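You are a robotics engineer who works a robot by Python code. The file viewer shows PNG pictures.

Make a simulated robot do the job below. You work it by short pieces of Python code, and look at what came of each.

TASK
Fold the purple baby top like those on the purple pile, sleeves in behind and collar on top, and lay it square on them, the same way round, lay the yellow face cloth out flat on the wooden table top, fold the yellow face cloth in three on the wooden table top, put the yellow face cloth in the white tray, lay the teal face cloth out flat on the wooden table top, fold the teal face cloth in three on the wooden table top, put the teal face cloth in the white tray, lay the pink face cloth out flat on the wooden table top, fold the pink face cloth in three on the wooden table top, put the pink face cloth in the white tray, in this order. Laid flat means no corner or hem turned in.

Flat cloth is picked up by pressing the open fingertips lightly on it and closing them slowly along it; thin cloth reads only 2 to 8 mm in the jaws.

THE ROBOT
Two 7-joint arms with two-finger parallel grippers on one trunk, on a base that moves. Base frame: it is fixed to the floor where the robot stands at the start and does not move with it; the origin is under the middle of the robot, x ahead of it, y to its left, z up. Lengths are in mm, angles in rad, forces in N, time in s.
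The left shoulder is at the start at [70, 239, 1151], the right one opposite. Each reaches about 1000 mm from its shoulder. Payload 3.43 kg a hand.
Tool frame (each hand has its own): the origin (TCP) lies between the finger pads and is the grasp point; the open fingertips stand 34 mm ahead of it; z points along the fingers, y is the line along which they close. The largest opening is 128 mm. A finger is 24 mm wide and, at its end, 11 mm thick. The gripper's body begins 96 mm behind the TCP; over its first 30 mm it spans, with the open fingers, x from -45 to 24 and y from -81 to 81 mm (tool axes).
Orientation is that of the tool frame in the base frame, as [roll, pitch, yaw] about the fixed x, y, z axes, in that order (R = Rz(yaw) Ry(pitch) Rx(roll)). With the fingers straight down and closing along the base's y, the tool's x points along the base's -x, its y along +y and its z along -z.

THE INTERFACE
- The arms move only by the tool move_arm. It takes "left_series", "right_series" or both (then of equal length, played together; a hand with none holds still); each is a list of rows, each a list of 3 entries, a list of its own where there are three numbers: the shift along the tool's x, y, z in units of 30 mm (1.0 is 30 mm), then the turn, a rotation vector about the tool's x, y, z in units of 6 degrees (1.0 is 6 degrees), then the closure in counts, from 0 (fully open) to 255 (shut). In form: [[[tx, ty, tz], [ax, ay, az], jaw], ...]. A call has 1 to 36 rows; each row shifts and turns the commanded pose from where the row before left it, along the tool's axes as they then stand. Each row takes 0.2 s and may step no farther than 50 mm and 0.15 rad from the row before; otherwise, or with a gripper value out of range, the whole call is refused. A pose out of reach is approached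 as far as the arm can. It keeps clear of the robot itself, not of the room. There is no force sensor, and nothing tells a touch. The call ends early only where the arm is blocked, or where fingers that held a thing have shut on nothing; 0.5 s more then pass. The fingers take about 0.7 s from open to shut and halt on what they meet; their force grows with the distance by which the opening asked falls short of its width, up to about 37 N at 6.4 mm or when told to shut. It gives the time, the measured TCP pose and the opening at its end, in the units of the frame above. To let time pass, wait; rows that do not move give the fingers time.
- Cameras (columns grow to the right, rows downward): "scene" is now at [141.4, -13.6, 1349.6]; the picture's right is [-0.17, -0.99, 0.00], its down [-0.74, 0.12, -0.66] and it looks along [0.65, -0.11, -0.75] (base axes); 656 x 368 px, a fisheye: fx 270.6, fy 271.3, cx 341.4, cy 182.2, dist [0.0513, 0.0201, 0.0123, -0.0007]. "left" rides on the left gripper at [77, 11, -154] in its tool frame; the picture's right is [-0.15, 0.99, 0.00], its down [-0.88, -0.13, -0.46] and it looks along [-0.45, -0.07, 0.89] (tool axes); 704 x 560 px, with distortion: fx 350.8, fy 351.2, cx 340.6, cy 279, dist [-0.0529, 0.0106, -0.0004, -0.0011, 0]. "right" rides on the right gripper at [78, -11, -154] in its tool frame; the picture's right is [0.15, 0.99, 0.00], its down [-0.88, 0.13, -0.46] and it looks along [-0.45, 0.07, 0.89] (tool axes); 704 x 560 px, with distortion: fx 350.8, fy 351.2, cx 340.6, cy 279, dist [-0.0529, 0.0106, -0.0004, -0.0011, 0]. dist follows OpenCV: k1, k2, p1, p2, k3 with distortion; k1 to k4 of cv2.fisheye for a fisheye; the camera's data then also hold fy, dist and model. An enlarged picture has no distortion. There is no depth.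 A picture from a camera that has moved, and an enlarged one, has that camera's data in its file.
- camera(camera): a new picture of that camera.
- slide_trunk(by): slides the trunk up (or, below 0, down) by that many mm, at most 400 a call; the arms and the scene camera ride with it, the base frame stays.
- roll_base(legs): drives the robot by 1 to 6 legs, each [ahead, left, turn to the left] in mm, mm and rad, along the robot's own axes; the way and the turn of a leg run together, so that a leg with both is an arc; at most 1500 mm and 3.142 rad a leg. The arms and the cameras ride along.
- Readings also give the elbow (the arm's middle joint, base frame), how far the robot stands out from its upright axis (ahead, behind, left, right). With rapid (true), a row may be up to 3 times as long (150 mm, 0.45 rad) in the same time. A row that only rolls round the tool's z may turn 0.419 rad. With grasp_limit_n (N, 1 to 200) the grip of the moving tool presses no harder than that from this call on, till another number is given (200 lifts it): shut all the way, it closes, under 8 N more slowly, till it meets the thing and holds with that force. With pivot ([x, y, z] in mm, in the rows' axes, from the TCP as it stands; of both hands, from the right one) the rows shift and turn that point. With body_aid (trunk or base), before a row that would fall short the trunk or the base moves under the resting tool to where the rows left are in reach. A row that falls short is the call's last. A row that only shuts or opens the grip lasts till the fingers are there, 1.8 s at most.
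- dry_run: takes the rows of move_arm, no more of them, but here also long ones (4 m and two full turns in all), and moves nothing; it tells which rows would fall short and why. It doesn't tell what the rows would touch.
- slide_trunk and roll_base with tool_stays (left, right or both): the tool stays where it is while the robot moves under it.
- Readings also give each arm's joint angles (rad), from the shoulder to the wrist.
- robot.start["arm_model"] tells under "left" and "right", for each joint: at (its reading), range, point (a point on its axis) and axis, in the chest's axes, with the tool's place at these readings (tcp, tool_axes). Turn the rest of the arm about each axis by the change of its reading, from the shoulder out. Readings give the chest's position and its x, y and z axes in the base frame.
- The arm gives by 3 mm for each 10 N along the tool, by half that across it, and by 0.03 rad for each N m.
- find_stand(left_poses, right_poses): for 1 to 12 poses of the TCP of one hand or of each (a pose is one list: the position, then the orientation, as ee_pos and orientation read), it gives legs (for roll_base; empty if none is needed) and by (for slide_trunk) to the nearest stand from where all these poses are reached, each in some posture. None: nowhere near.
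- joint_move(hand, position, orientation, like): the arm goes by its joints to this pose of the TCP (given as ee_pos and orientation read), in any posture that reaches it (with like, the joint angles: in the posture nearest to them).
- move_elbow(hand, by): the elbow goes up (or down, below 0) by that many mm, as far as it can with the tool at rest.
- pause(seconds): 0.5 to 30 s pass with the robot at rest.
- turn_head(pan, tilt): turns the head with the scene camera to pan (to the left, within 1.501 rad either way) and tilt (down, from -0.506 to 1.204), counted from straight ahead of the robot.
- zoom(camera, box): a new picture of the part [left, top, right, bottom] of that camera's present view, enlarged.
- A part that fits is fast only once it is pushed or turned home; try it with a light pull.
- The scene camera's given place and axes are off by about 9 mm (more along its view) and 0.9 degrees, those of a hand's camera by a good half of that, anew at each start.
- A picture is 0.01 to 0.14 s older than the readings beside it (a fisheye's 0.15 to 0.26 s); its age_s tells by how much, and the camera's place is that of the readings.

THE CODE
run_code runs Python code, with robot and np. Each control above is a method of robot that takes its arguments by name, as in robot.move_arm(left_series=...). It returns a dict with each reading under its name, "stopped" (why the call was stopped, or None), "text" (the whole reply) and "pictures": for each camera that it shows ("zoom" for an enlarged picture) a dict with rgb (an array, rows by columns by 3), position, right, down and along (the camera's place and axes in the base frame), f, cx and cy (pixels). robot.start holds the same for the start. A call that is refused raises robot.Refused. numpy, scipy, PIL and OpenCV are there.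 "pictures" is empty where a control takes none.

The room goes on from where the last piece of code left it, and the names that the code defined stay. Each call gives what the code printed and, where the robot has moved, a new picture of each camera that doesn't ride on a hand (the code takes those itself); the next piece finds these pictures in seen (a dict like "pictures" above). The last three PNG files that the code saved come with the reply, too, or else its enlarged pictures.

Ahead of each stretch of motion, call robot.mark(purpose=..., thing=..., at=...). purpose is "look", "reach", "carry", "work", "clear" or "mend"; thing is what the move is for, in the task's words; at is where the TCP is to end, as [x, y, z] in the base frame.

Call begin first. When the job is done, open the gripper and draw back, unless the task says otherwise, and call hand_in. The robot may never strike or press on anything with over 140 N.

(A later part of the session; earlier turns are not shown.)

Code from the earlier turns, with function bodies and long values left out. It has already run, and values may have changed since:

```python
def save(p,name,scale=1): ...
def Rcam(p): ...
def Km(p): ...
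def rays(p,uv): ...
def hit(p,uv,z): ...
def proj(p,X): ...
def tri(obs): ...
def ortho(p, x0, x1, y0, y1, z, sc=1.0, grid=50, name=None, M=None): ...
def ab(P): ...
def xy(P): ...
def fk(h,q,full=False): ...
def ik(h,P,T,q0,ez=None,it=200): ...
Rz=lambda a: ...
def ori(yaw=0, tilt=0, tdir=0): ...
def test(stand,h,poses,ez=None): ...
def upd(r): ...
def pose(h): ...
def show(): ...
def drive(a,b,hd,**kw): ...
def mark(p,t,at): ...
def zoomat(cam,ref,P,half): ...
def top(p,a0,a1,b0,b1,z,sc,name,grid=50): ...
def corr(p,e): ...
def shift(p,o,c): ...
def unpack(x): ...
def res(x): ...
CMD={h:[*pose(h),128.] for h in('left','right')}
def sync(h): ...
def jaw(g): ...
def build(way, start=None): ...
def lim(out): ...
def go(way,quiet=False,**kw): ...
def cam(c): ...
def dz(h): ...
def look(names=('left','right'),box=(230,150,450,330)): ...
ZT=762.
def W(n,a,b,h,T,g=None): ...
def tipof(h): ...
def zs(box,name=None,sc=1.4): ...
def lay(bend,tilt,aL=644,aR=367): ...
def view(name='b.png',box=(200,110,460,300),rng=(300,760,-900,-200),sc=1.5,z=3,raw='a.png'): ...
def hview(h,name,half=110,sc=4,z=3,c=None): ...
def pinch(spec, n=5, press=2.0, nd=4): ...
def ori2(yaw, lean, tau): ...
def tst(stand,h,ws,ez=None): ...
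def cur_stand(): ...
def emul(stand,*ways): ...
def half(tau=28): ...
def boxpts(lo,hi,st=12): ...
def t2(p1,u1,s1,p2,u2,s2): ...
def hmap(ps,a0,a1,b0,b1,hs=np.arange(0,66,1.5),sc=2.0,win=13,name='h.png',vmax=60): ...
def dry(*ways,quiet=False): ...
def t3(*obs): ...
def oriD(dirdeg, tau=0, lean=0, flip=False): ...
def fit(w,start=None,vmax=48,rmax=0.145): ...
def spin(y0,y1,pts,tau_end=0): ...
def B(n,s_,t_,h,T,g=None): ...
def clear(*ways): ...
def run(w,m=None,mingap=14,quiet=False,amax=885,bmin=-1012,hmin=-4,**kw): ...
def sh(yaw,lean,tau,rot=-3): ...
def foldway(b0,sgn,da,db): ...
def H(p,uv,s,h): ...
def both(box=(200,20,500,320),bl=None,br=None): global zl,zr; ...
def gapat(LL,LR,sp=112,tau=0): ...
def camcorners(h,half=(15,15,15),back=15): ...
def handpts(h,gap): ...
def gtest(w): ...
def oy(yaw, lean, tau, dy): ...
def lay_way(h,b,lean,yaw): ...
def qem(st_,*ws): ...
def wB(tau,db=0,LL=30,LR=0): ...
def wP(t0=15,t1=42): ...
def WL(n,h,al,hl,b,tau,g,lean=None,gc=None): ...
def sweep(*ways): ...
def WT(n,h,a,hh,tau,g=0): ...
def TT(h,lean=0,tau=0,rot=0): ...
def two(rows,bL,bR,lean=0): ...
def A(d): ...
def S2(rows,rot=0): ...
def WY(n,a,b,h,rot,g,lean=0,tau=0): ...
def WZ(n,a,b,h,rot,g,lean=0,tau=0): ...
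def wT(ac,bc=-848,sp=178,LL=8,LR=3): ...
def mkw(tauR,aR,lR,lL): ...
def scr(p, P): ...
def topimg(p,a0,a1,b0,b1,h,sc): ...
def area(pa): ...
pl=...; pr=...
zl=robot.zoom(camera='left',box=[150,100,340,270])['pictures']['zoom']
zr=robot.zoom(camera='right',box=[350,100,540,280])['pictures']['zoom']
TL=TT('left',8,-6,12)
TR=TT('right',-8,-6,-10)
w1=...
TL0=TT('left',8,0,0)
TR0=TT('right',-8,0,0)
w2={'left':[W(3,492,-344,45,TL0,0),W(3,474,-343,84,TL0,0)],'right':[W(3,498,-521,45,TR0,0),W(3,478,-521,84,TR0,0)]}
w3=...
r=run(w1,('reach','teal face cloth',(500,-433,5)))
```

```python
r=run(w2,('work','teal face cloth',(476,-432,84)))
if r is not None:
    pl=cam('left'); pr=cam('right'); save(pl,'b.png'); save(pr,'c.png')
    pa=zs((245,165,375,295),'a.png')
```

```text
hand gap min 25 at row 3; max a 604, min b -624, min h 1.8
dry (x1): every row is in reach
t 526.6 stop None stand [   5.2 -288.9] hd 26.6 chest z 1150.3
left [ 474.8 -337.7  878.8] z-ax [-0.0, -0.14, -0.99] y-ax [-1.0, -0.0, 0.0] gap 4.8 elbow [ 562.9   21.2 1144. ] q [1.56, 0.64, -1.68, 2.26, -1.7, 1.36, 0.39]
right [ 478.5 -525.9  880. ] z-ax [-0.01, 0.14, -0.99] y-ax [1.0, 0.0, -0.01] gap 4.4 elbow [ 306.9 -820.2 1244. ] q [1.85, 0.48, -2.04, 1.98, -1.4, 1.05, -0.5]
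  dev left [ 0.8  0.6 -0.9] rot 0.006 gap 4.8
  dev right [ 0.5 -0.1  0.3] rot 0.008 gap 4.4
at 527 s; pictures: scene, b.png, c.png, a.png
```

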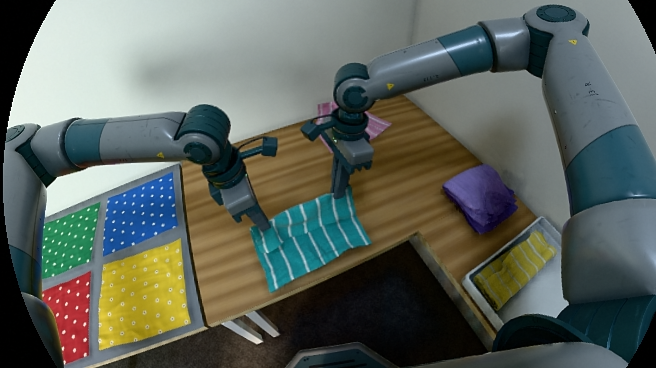

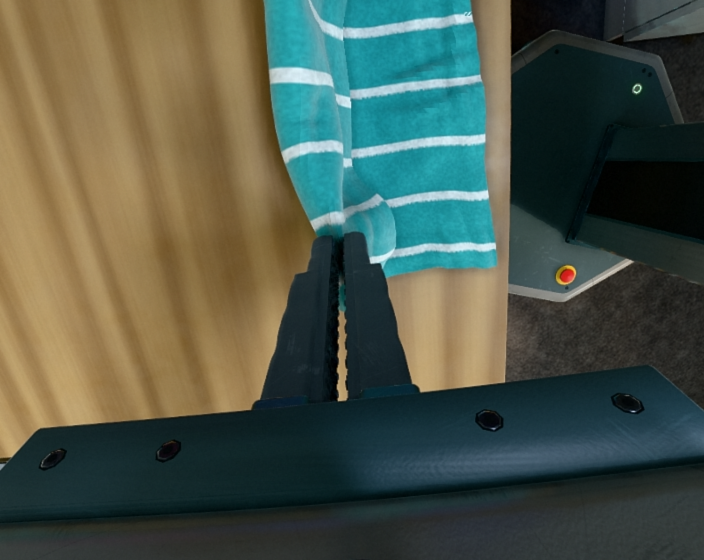

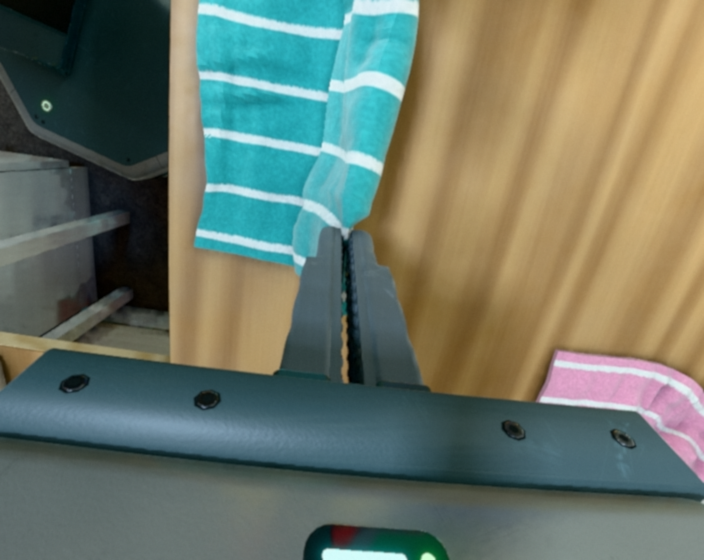

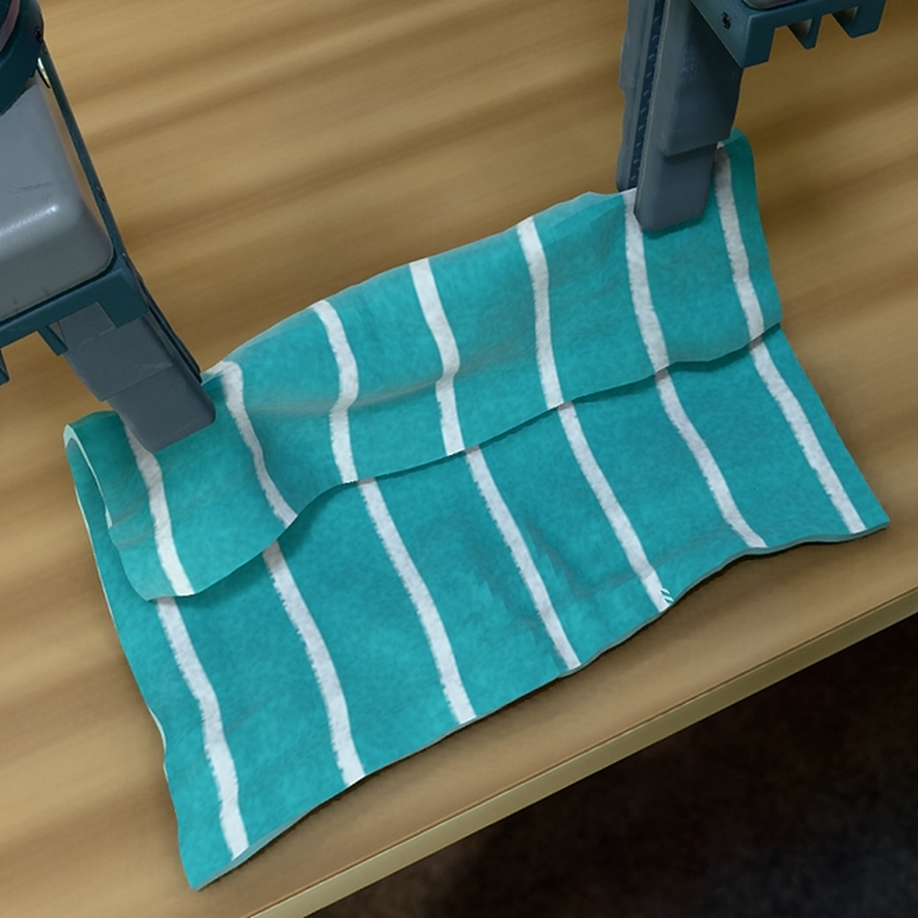

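```python
obs={'s1':((pl,(386,258),1),(pa,(180,594),1.4)),'s2':((pl,(380,198),1),(pa,(290,523),1.4)),'s3':((pl,(351,162),1),(pa,(348,481),1.4)),'s4':((pl,(350,102),1),(pa,(455,453),1.4)),
     's5':((pr,(322,147),1),(pa,(553,405),1.4)),'s6':((pr,(303,203),1),(pa,(660,370),1.4)),'s7':((pr,(295,258),1),(pa,(757,338),1.4))}
for k,o in obs.items(): print(k,t3(*o))
print('top s4',t3((pl,(270,75),1),(pr,(403,92),1)))
for uv in [(496,247),(488,195),(485,139),(481,80)]: print('NL',H(pl,uv,1,4))
for uv in [(196,233),(206,187),(204,132),(199,75)]: print('NR',H(pr,uv,1,4))
print(H(pl,(496,268),1,4),H(pr,(194,247),1,4))
```

```text
s1 (array([ 444.6, -320.5,   28.8]), [1.6, 1.6])
s2 (array([ 445.8, -363.5,   39.2]), [0.3, 0.3])
s3 (array([ 461.8, -388.4,   22.4]), [0.7, 0.7])
s4 (array([ 457.1, -427.1,   18.4]), [0.6, 0.6])
s5 (array([ 457.4, -467.5,   20.4]), [1.3, 1.3])
s6 (array([ 448.7, -507.3,   27.7]), [1.1, 1.1])
s7 (array([ 446.9, -548.7,   24.2]), [2.2, 2.2])
top s4 (array([ 497.3, -436.8,   82.5]), [0.3, 0.3])
NL [ 354. -309.]
NL [ 360. -351.]
NL [ 362. -392.]
NL [ 363. -432.]
NR [ 363. -547.]
NR [ 371. -510.]
NR [ 368. -470.]
NR [ 363. -432.]
[ 354. -291.] [ 362. -559.]
at 527 s; pictures: none, as the robot has not moved
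```

```python
seq=[(2,462,67,1),(2,438,66,3),(2,413,57,4),(2,392,41,5),(2,379,22,5)]
w={'left':[W(n,a-2,-343+d+3,h,TL0,0) for n,a,h,d in seq],
   'right':[W(n,a+3,-521-d+3,h,TR0,0) for n,a,h,d in seq]}
r=run(w,('work','teal face cloth',(380,-430,22)))
if r is not None:
    pl=cam('left'); pr=cam('right'); save(pl,'b.png'); save(pr,'c.png')
    pa=zs((250,185,380,305),'a.png')
```

```text
hand gap min 25 at row 0; max a 559, min b -622, min h 20.3
dry (x1): every row is in reach
t 529.1 stop None stand [   5.2 -288.9] hd 26.6 chest z 1153.0
left [ 377.2 -330.2  816.8] z-ax [-0.0, -0.14, -0.99] y-ax [-1.0, -0.0, 0.0] gap 4.8 elbow [ 565.7  -18.4 1085. ] q [1.41, 0.54, -1.77, 2.47, -1.98, 1.4, 0.71]
right [ 382.  -528.   818.4] z-ax [-0.01, 0.14, -0.99] y-ax [1.0, 0.0, -0.01] gap 4.4 elbow [ 290.6 -845.  1211. ] q [1.77, 0.55, -2.14, 2.25, -1.7, 0.97, -0.21]
  dev left [ 0.2  0.  -0.9] rot 0.005 gap 4.8
  dev right [ 0.  -0.3  0.7] rot 0.006 gap 4.4
at 529 s; pictures: scene, b.png, c.png, a.png
```

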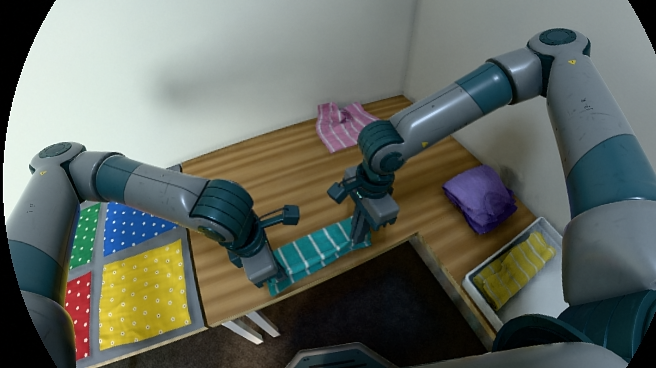

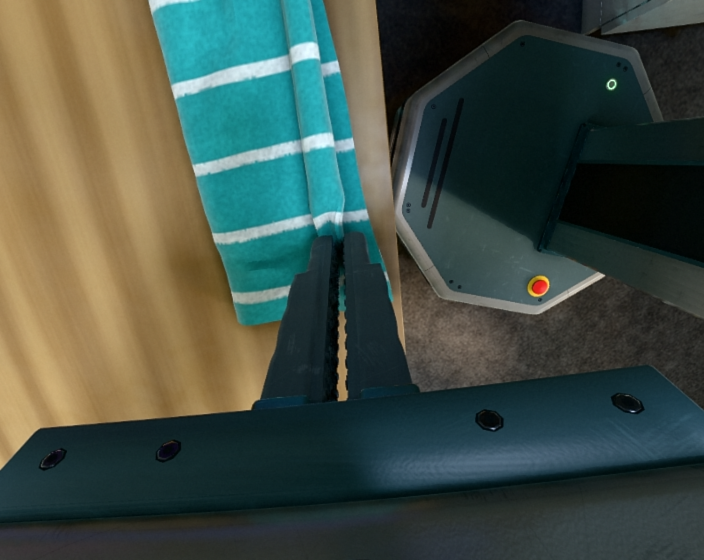

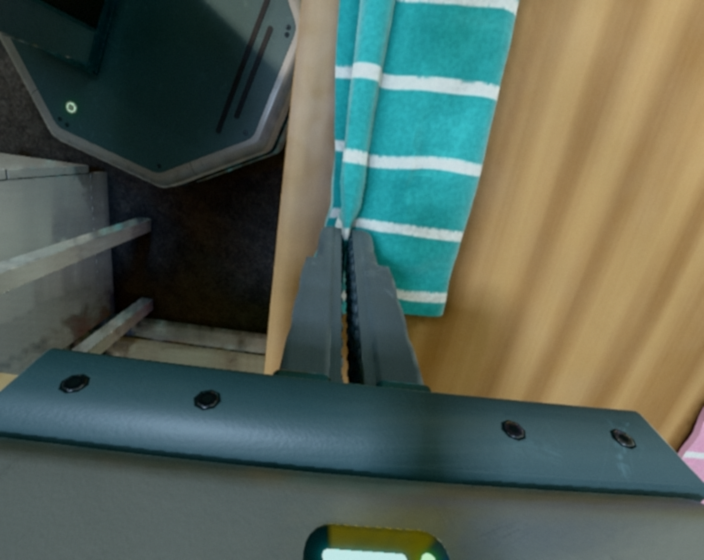

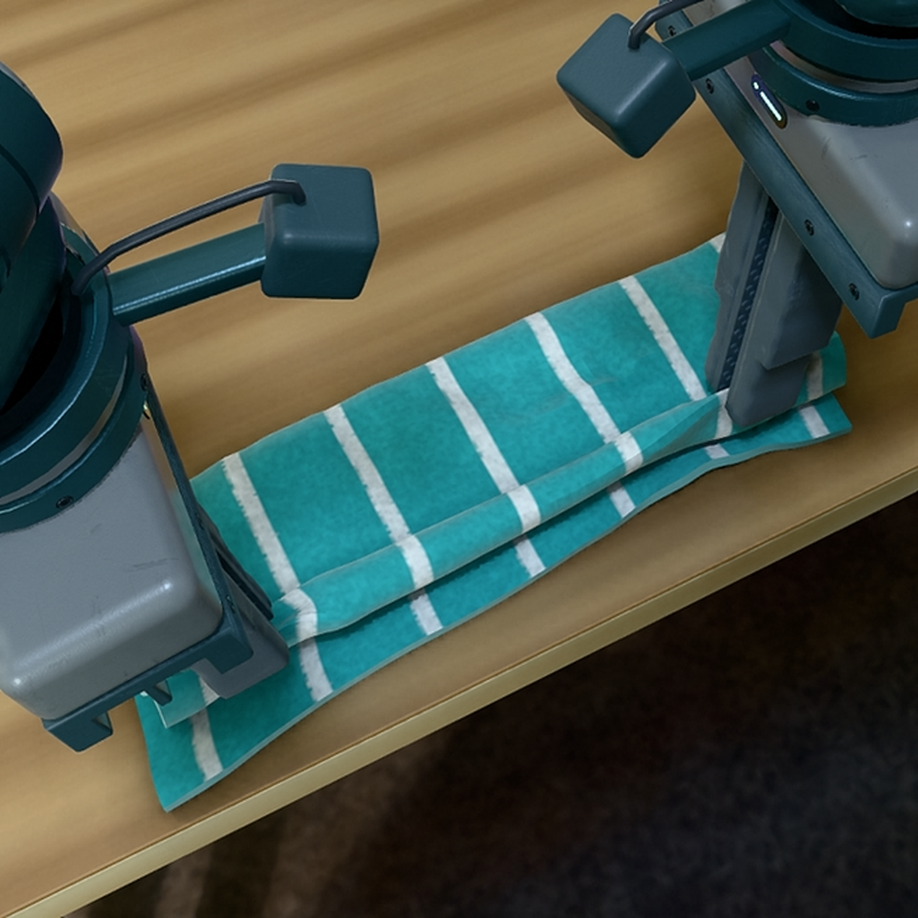

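```python
show()
pl=cam('left'); pr=cam('right')
for k,(l,r_) in dict(apex4=((173,91),(498,92)),back4=((290,55),(382,73)),front4=((318,50),(353,69)),near4=((339,66),(335,72))).items():
    print(k,t3((pl,l,1),(pr,r_,1)))
for uv in [(238,324),(234,298),(214,240),(194,170)]: print('L apex',H(pl,uv,1,10))
for uv in [(443,316),(447,297),(462,237),(481,170)]: print('R apex',H(pr,uv,1,10))
for uv in [(367,214),(354,144)]: print('L near',H(pl,uv,1,4))
for uv in [(330,214),(335,146)]: print('R near',H(pr,uv,1,4))
pz=robot.zoom(camera='left',box=[200,20,420,300])['pictures']['zoom']; save(pz,'b.png')
p1=zs((262,255,312,302),'a.png')
p2=zs((335,215,380,258),'c.png')
```

```text
t 529.1 stop None stand [   5.2 -288.9] hd 26.6 chest z 1153.0
left [ 377.2 -330.2  816.8] z-ax [-0.0, -0.14, -0.99] y-ax [-1.0, -0.0, 0.0] gap 4.8 elbow [ 565.7  -18.4 1085. ] q [1.41, 0.54, -1.77, 2.47, -1.98, 1.4, 0.71]
right [ 382.  -528.   818.4] z-ax [-0.01, 0.14, -0.99] y-ax [1.0, 0.0, -0.01] gap 4.4 elbow [ 290.6 -845.  1211. ] q [1.77, 0.55, -2.14, 2.25, -1.7, 0.97, -0.21]
apex4 (array([ 451.3, -430.6,   18.4]), [0.3, 0.3])
back4 (array([ 387.4, -434. ,   30.2]), [0.8, 0.8])
front4 (array([ 373.6, -434.2,   29.7]), [0.3, 0.3])
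near4 (array([ 364.4, -431.8,    4.9]), [0.2, 0.2])
L apex [ 451. -293.]
L apex [ 449. -311.]
L apex [ 453. -349.]
L apex [ 454. -391.]
R apex [ 456. -565.]
R apex [ 455. -551.]
R apex [ 455. -511.]
R apex [ 456. -470.]
L near [ 359. -351.]
L near [ 362. -391.]
R near [ 372. -510.]
R near [ 370. -470.]
at 529 s; pictures: b.png, a.png, c.png
```

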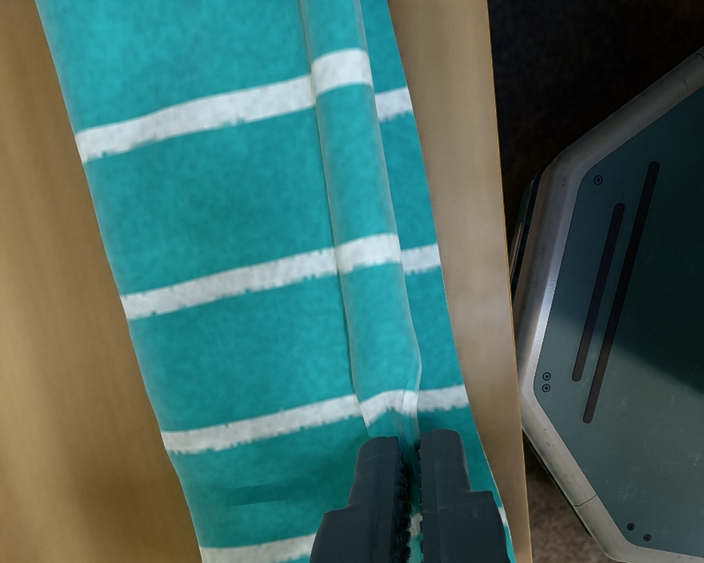

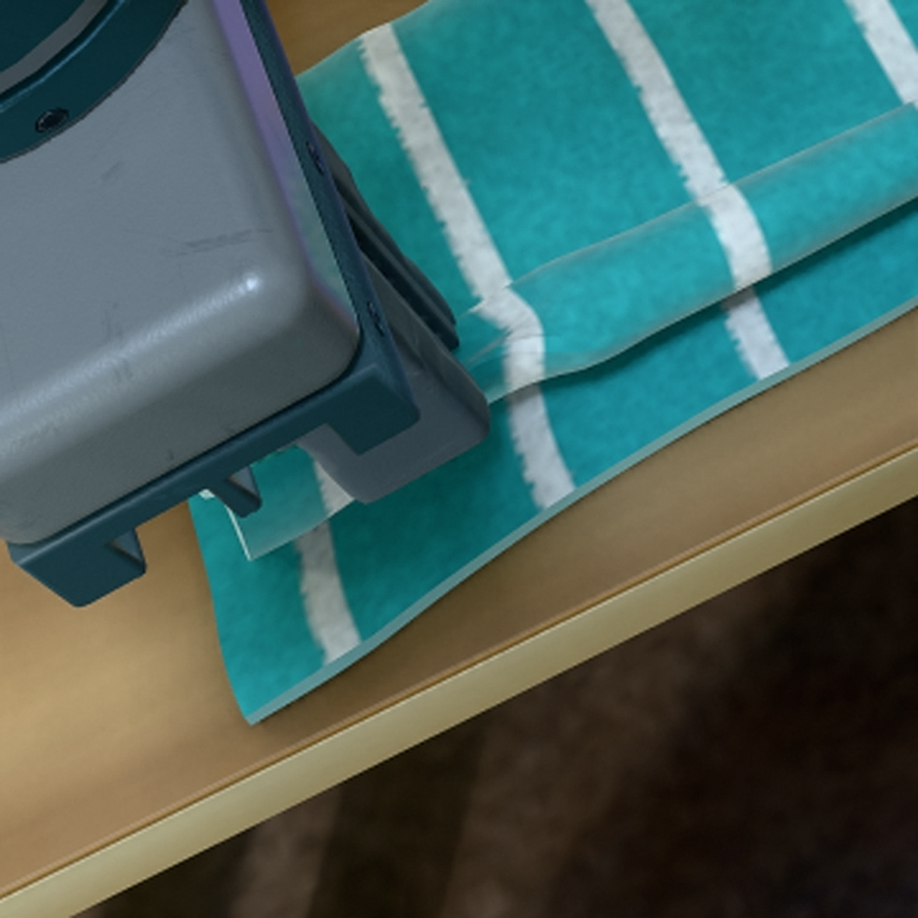

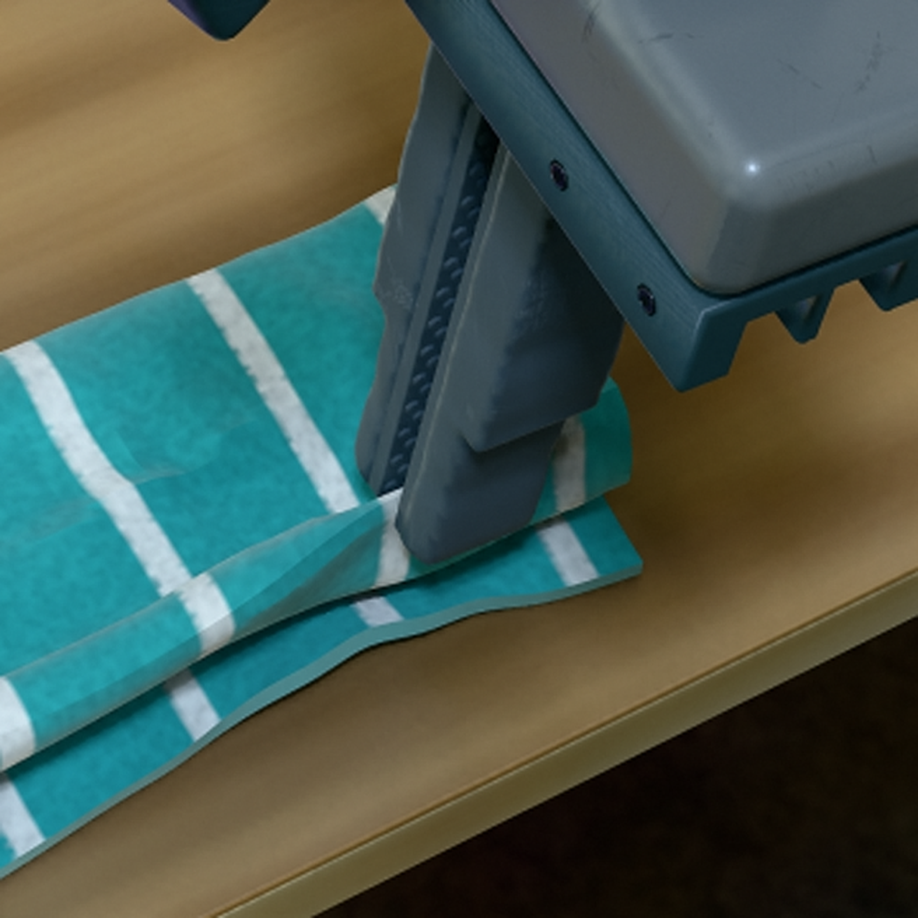

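```python
TLr=TT('left',8,-6,0); TRr=TT('right',-8,-6,0)
w={'left':[W(1,376,-335,19,TL0,0),W(3,356,-335,19,TLr,40),W(3,339,-335,19,TLr,40),W(2,340,-333,45,TLr,44),WY(11,402,-322,100,0,48,4,0)],
   'right':[W(1,381,-523,19,TR0,0),W(3,361,-523,19,TRr,40),W(3,344,-523,19,TRr,40),W(2,345,-525,45,TRr,44),WZ(11,408,-538,100,0,48,-4,0)]}
print(clear(w)); print(dry(w))
```

```text
hand gap min 35 at row 0; max a 514, min b -648, min h 14.1
(np.float64(35.367484716913296), np.float64(514.45), np.float64(-647.5542190520728), np.float64(14.090490974045224))
LIMIT {'left_series': (20, 15.1, 0.205), 'right_series': (20, 15.1, 0.202)}
dry (x1): every row is in reach
False
at 529 s; pictures: scene
```

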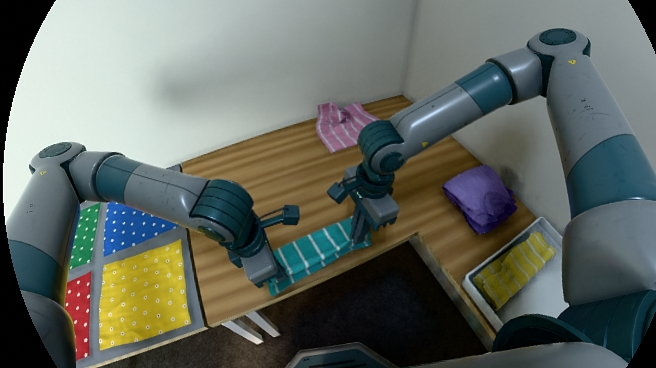

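```python
w={'left':[W(1,376,-335,20,TL0,0),W(3,356,-335,21.5,TLr,40),W(3,339,-335,21.5,TLr,40),W(2,340,-333,45,TLr,44),WY(16,402,-322,100,0,48,4,0)],
   'right':[W(1,381,-523,20,TR0,0),W(3,361,-523,21.5,TRr,40),W(3,344,-523,21.5,TRr,40),W(2,345,-525,45,TRr,44),WZ(16,408,-538,100,0,48,-4,0)]}
r=run(w,('clear','teal face cloth',(405,-430,100)))
if r is not None:
    robot.pause(seconds=1.0)
    pl=cam('left'); pr=cam('right'); save(pl,'b.png'); save(pr,'c.png')
    pa=zs((250,185,380,305),'a.png')
```

```text
hand gap min 35 at row 0; max a 514, min b -648, min h 16.6
dry (x1): every row is in reach
t 534.9 stop None stand [   5.2 -288.9] hd 26.6 chest z 1152.0
left [ 402.3 -319.5  895.2] z-ax [0.0, -0.07, -1.0] y-ax [0.0, 1.0, -0.07] gap 46.6 elbow [ 569.9  -15.6 1182. ] q [1.66, 0.55, -1.75, 2.45, -1.67, 1.38, -0.92]
right [ 408.4 -540.9  896.2] z-ax [-0.0, 0.07, -1.0] y-ax [-0.0, -1.0, -0.07] gap 49.3 elbow [ 280.  -831.6 1285. ] q [1.97, 0.52, -2.12, 2.21, -1.46, 1.03, 1.24]
  dev left [ 0.3  0.1 -0.7] rot 0.004 gap 46.6
  dev right [ 0.4 -0.6  0.3] rot 0.003 gap 49.3
at 536 s; pictures: scene, b.png, c.png, a.png
```

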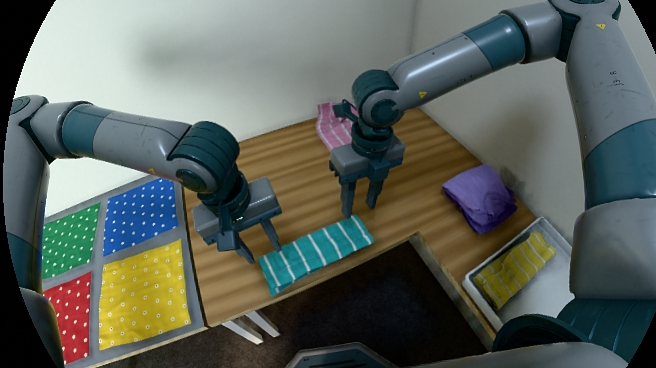

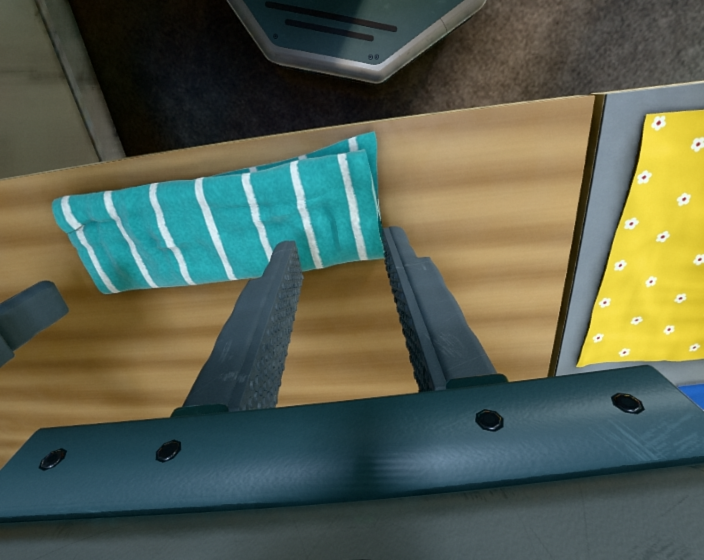

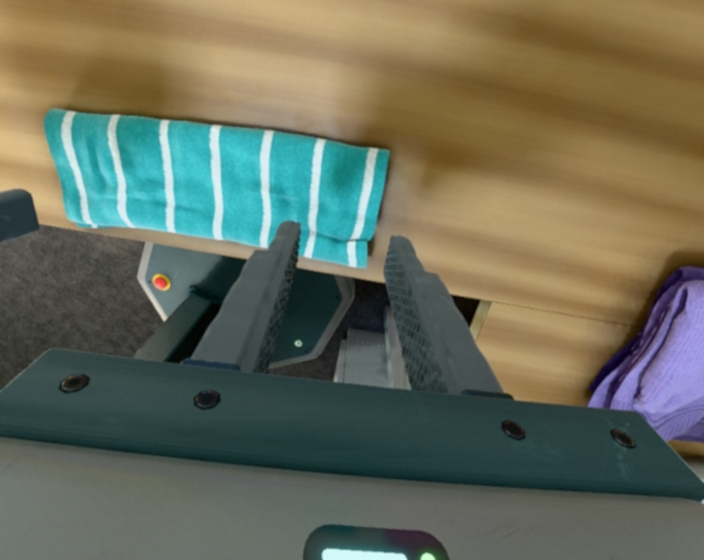

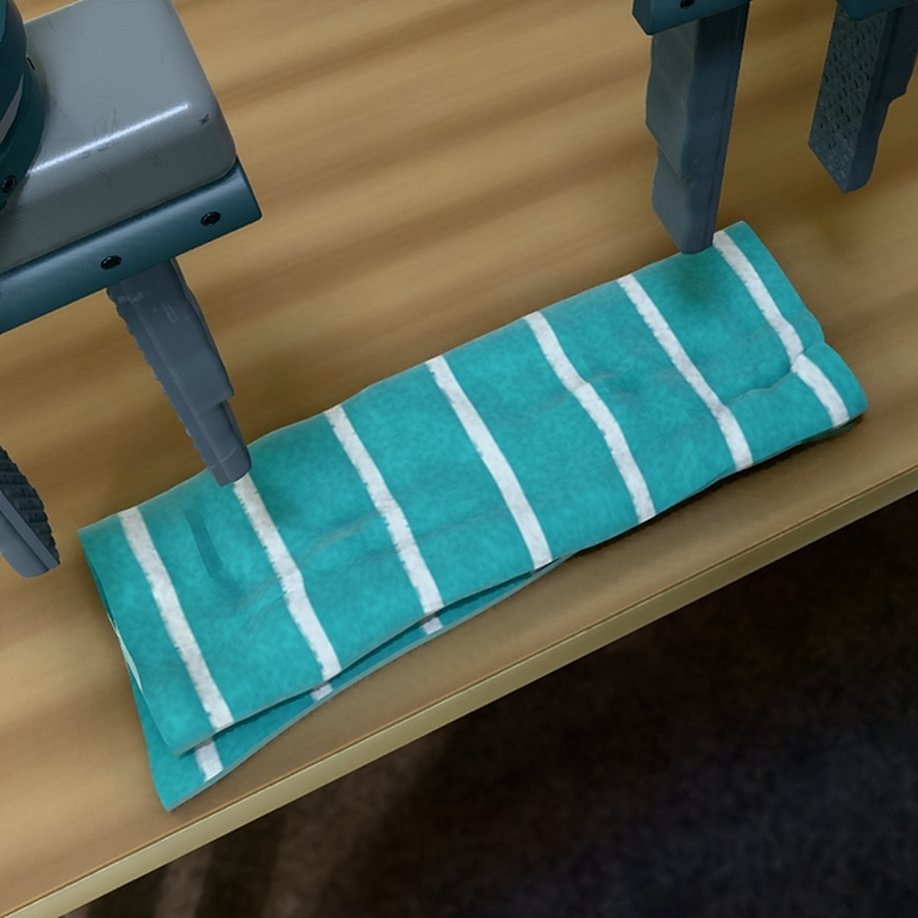

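```python
top(pl,320,480,-590,-270,ZT+12,2.8,'b.png',20)
top(pr,320,480,-590,-270,ZT+12,2.8,'c.png',20)
p1=zs((252,250,298,300),'a.png')
print(t3((pl,(366,151),1),(pa,(176,756),1.4)), t3((pl,(374,131),1),(pa,(168,810),1.4)))
print(t3((pl,(203,178),1),(pr,(218,239),1)), t3((pl,(231,278),1),(pr,(216,126),1)))
```

```text
(array([ 361.7, -302.7,   12.3]), [0.3, 0.3]) (array([ 349.2, -295.1,    7. ]), [0.5, 0.5])
(array([ 362.8, -430.6,   16.4]), [0.6, 0.6]) (array([ 451.8, -431.7,   17.8]), [1.7, 1.7])
at 536 s; pictures: b.png, c.png, a.png
```

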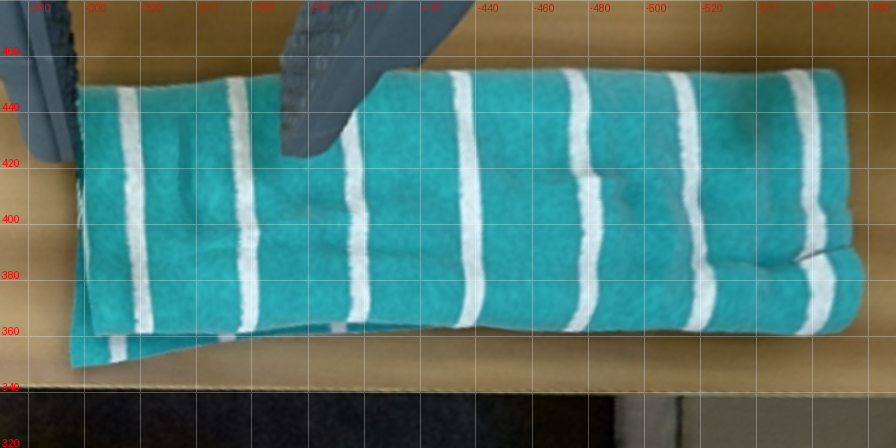

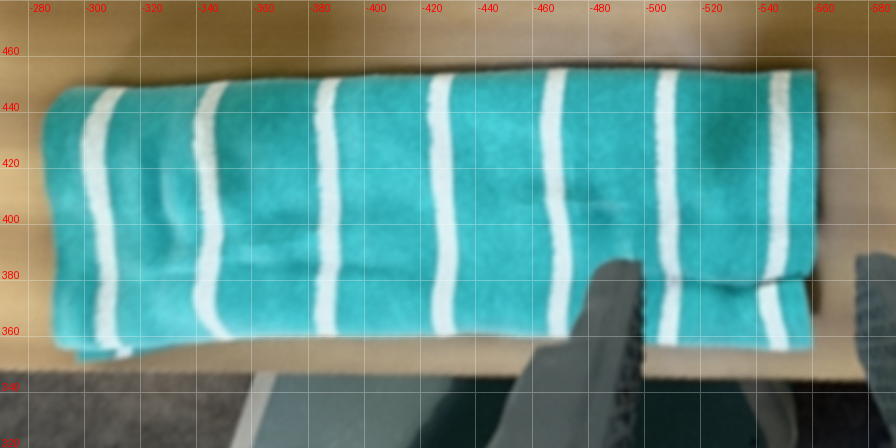

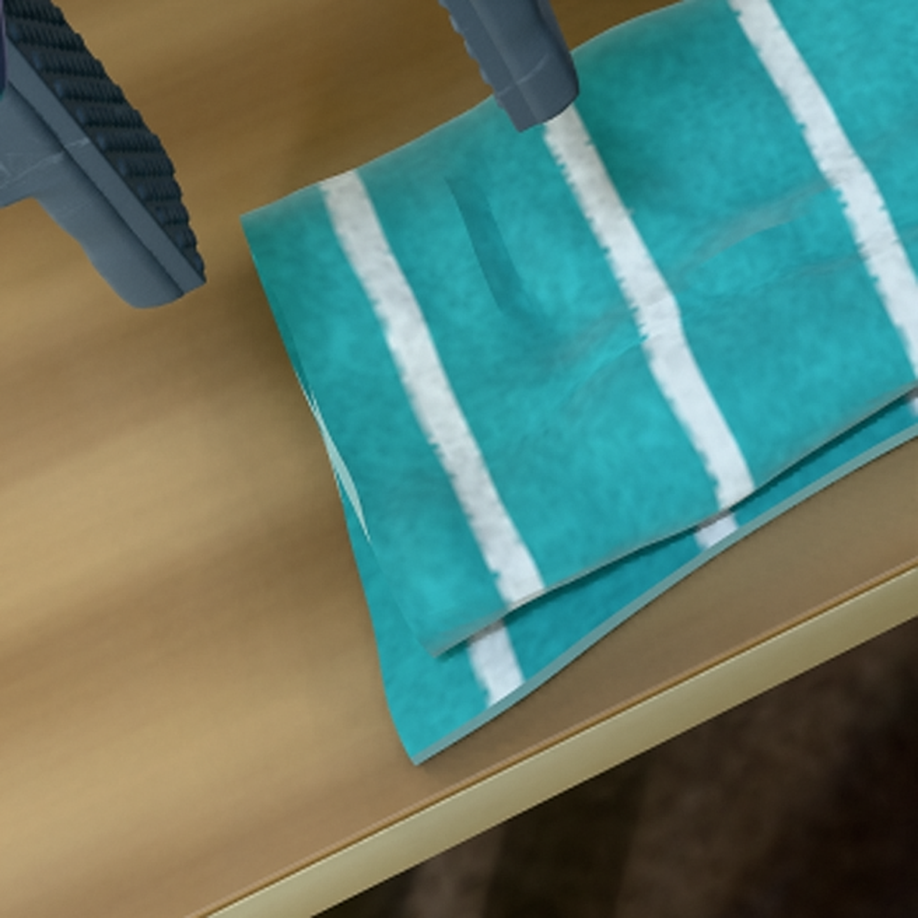

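```python
w1={'left':[WY(3,401,-332,38,0,48,3),WY(2,401,-334,14,0,48,3),WY(2,401,-334,3.2,0,48,3),WY(1,401,-334,3.2,0,48,3),WY(6,401,-346,3.2,0,0,3)],
    'right':[WZ(3,404,-527,38,0,48,-3),WZ(2,404,-525,14,0,48,-3),WZ(2,404,-525,3.2,0,48,-3),WZ(1,404,-525,3.2,0,48,-3),WZ(6,404,-513,3.2,0,0,-3)]}
r=run(w1,('reach','teal face cloth',(402,-430,3)))
if r is not None:
    pz=robot.zoom(camera='left',box=[200,100,480,320])['pictures']['zoom']; save(pz,'b.png')
    pz=robot.zoom(camera='right',box=[200,100,480,320])['pictures']['zoom']; save(pz,'c.png')
    pa=zs((250,185,380,305),'a.png')
```

```text
hand gap min 19 at row 14; max a 514, min b -632, min h 1.4
dry (x1): every row is in reach
t 539.4 stop None stand [   5.2 -288.9] hd 26.6 chest z 1151.6
left [ 401.  -342.7  803. ] z-ax [0.01, -0.05, -1.0] y-ax [0.0, 1.0, -0.05] gap 9.5 elbow [ 573.5  -50.2 1111. ] q [1.49, 0.47, -1.87, 2.34, -1.9, 1.35, -0.91]
right [ 404.8 -516.4  802.7] z-ax [-0.0, 0.05, -1.0] y-ax [0.0, -1.0, -0.05] gap 11.7 elbow [ 328.8 -801.2 1223. ] q [1.8, 0.41, -2.2, 2.17, -1.7, 0.96, 1.42]
  dev left [0.  1.5 3.8] rot 0.008 gap 9.5
  dev right [ 0.8 -1.6  3.5] rot 0.007 gap 11.7
at 539 s; pictures: scene, b.png, c.png, a.png
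```

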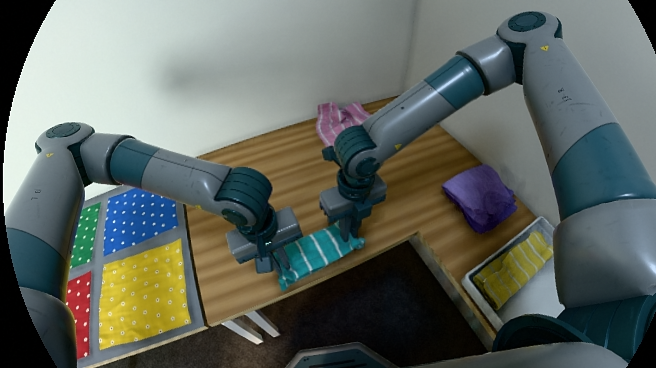

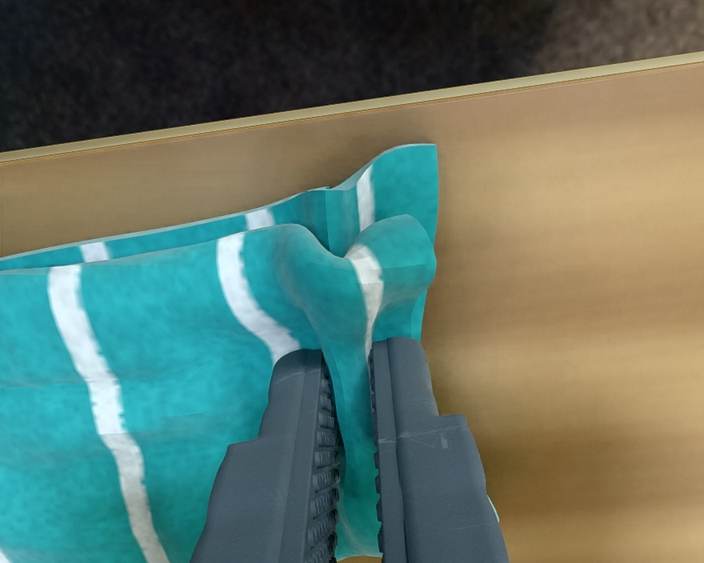

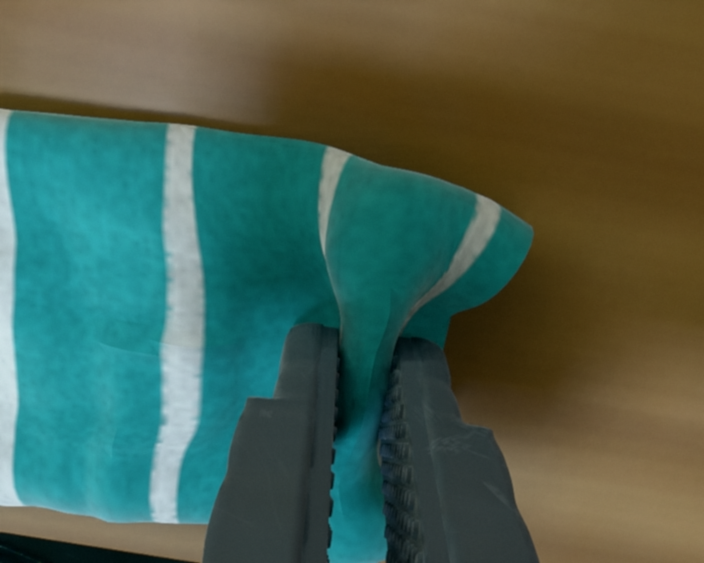

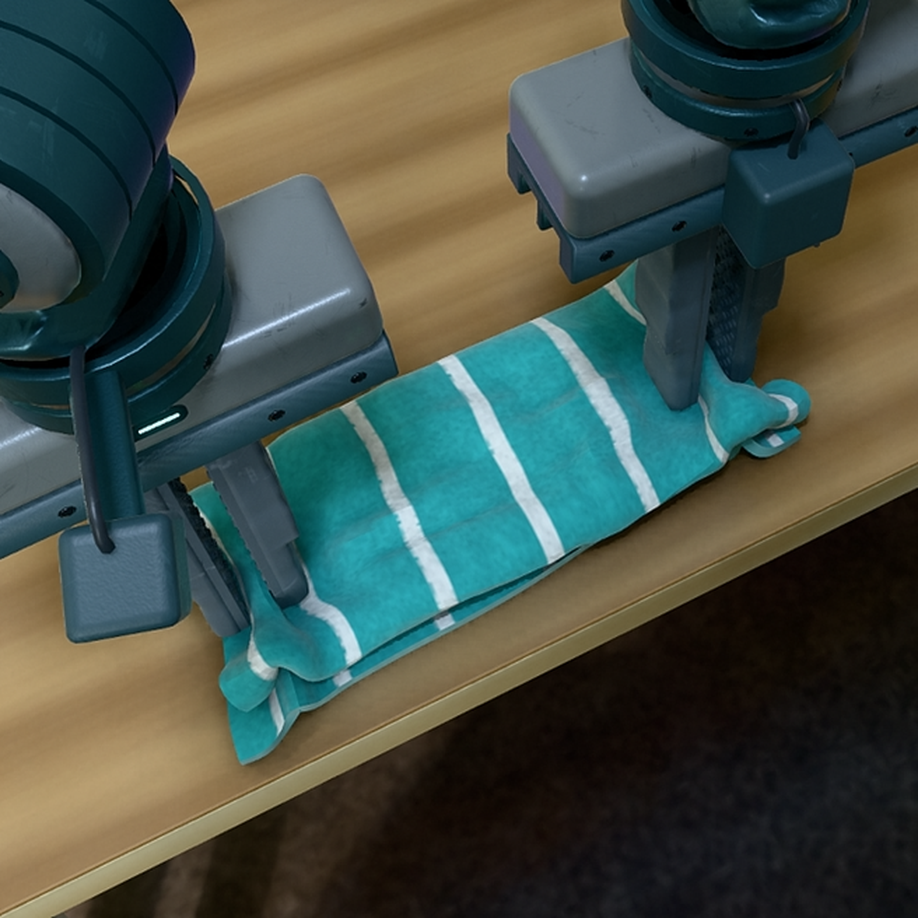

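```python
w2={'left':[WY(2,402,-344,30,0,0,3),WY(4,402,-342,135,0,0,3)],'right':[WZ(2,403,-516,30,0,0,-3),WZ(4,402,-519,135,0,0,-3)]}
r=run(w2,('carry','teal face cloth',(402,-430,135)))
if r is not None:
    pl=cam('left'); pr=cam('right'); save(pl,'b.png'); save(pr,'c.png')
    pa=zs((250,165,390,295),'a.png')
```

```text
hand gap min 19 at row 0; max a 510, min b -610, min h 2.6
dry (x1): every row is in reach
t 541.2 stop None stand [   5.1 -288.9] hd 26.6 chest z 1150.4
left [ 402.2 -340.3  930.5] z-ax [0.0, -0.05, -1.0] y-ax [0.0, 1.0, -0.05] gap 9.0 elbow [ 569.9  -38.2 1208. ] q [1.73, 0.5, -1.68, 2.4, -1.54, 1.4, -0.93]
right [ 402.3 -521.1  931.4] z-ax [-0.01, 0.05, -1.0] y-ax [0.0, -1.0, -0.05] gap 11.4 elbow [ 282.1 -815.3 1312. ] q [2.04, 0.48, -2.08, 2.23, -1.37, 1.07, 1.27]
  dev left [ 0.2 -0.  -0.5] rot 0.005 gap 9.0
  dev right [ 0.3 -0.4  0.4] rot 0.005 gap 11.4
at 541 s; pictures: scene, b.png, c.png, a.png
```

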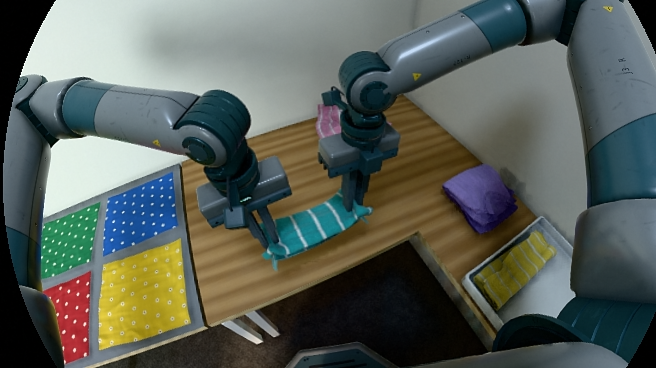

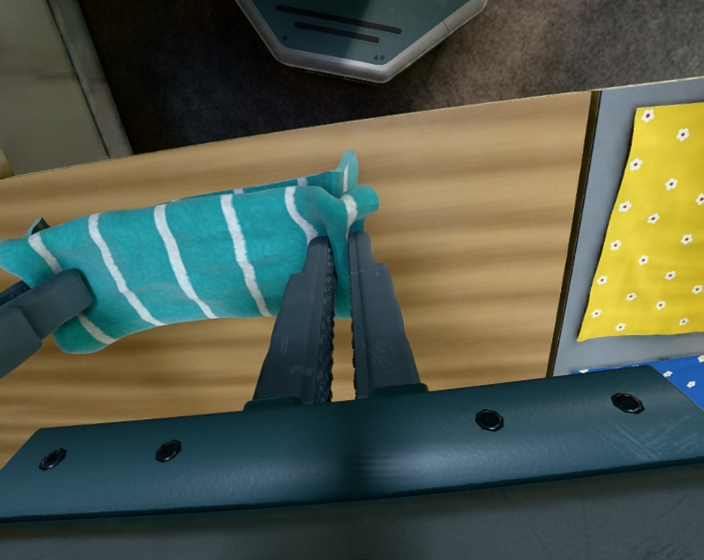

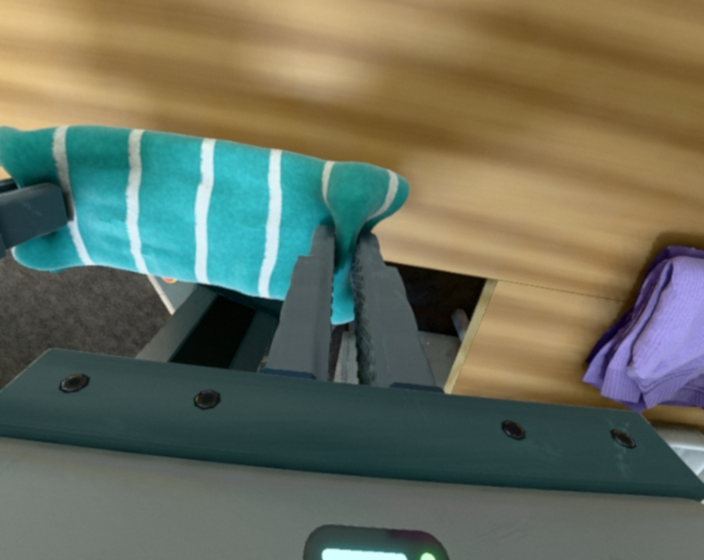

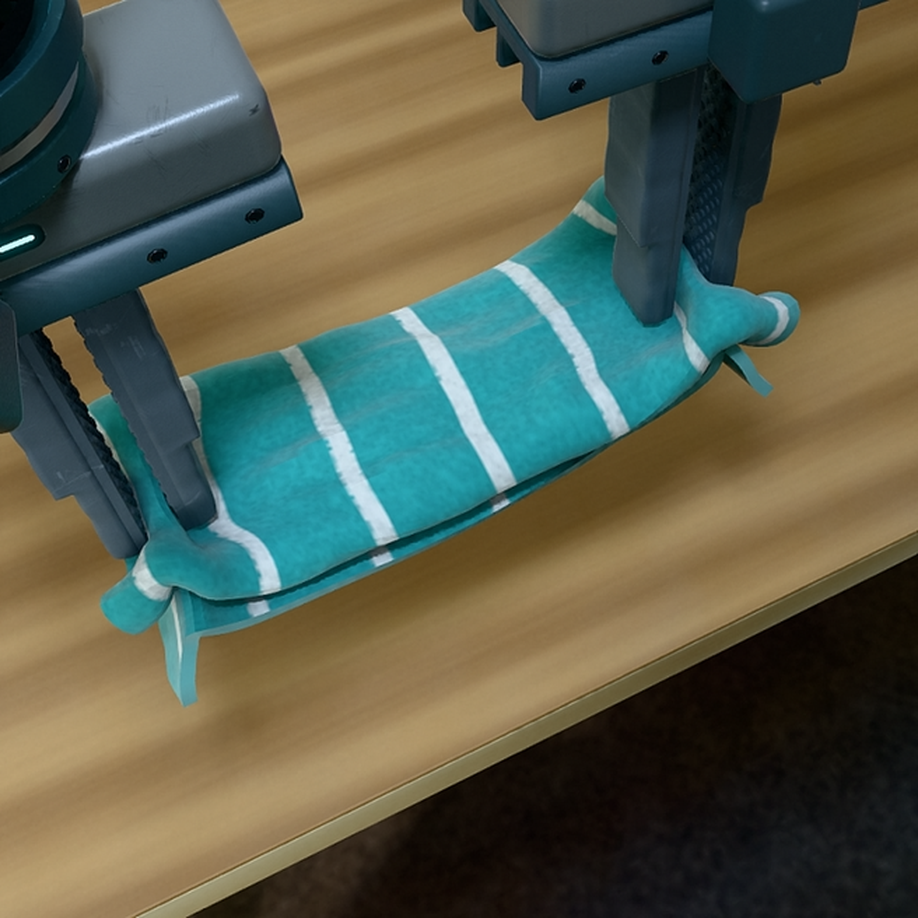

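```python
mark('carry','teal face cloth',(200,-586,135))
r=drive(10,-210,-17)
sync('left'); sync('right')
print(CMD['left'][2],CMD['right'][2])
show()
pl=cam('left'); pr=cam('right'); save(pl,'b.png'); save(pr,'c.png')
```

```text
0 0
t 543.6 stop None stand [  10.7 -210.3] hd -16.7 chest z 1150.5
left [ 262.5 -521.1  930.2] z-ax [-0.04, -0.04, -1.0] y-ax [0.68, 0.73, -0.05] gap 8.4 elbow [ 591.8 -417.9 1208. ] q [1.73, 0.5, -1.68, 2.4, -1.54, 1.4, -0.92]
right [ 137.5 -651.9  931.1] z-ax [0.04, 0.04, -1.0] y-ax [-0.69, -0.72, -0.05] gap 10.6 elbow [-152.  -781.4 1313. ] q [2.04, 0.48, -2.08, 2.24, -1.38, 1.06, 1.28]
at 544 s; pictures: scene, b.png, c.png
```

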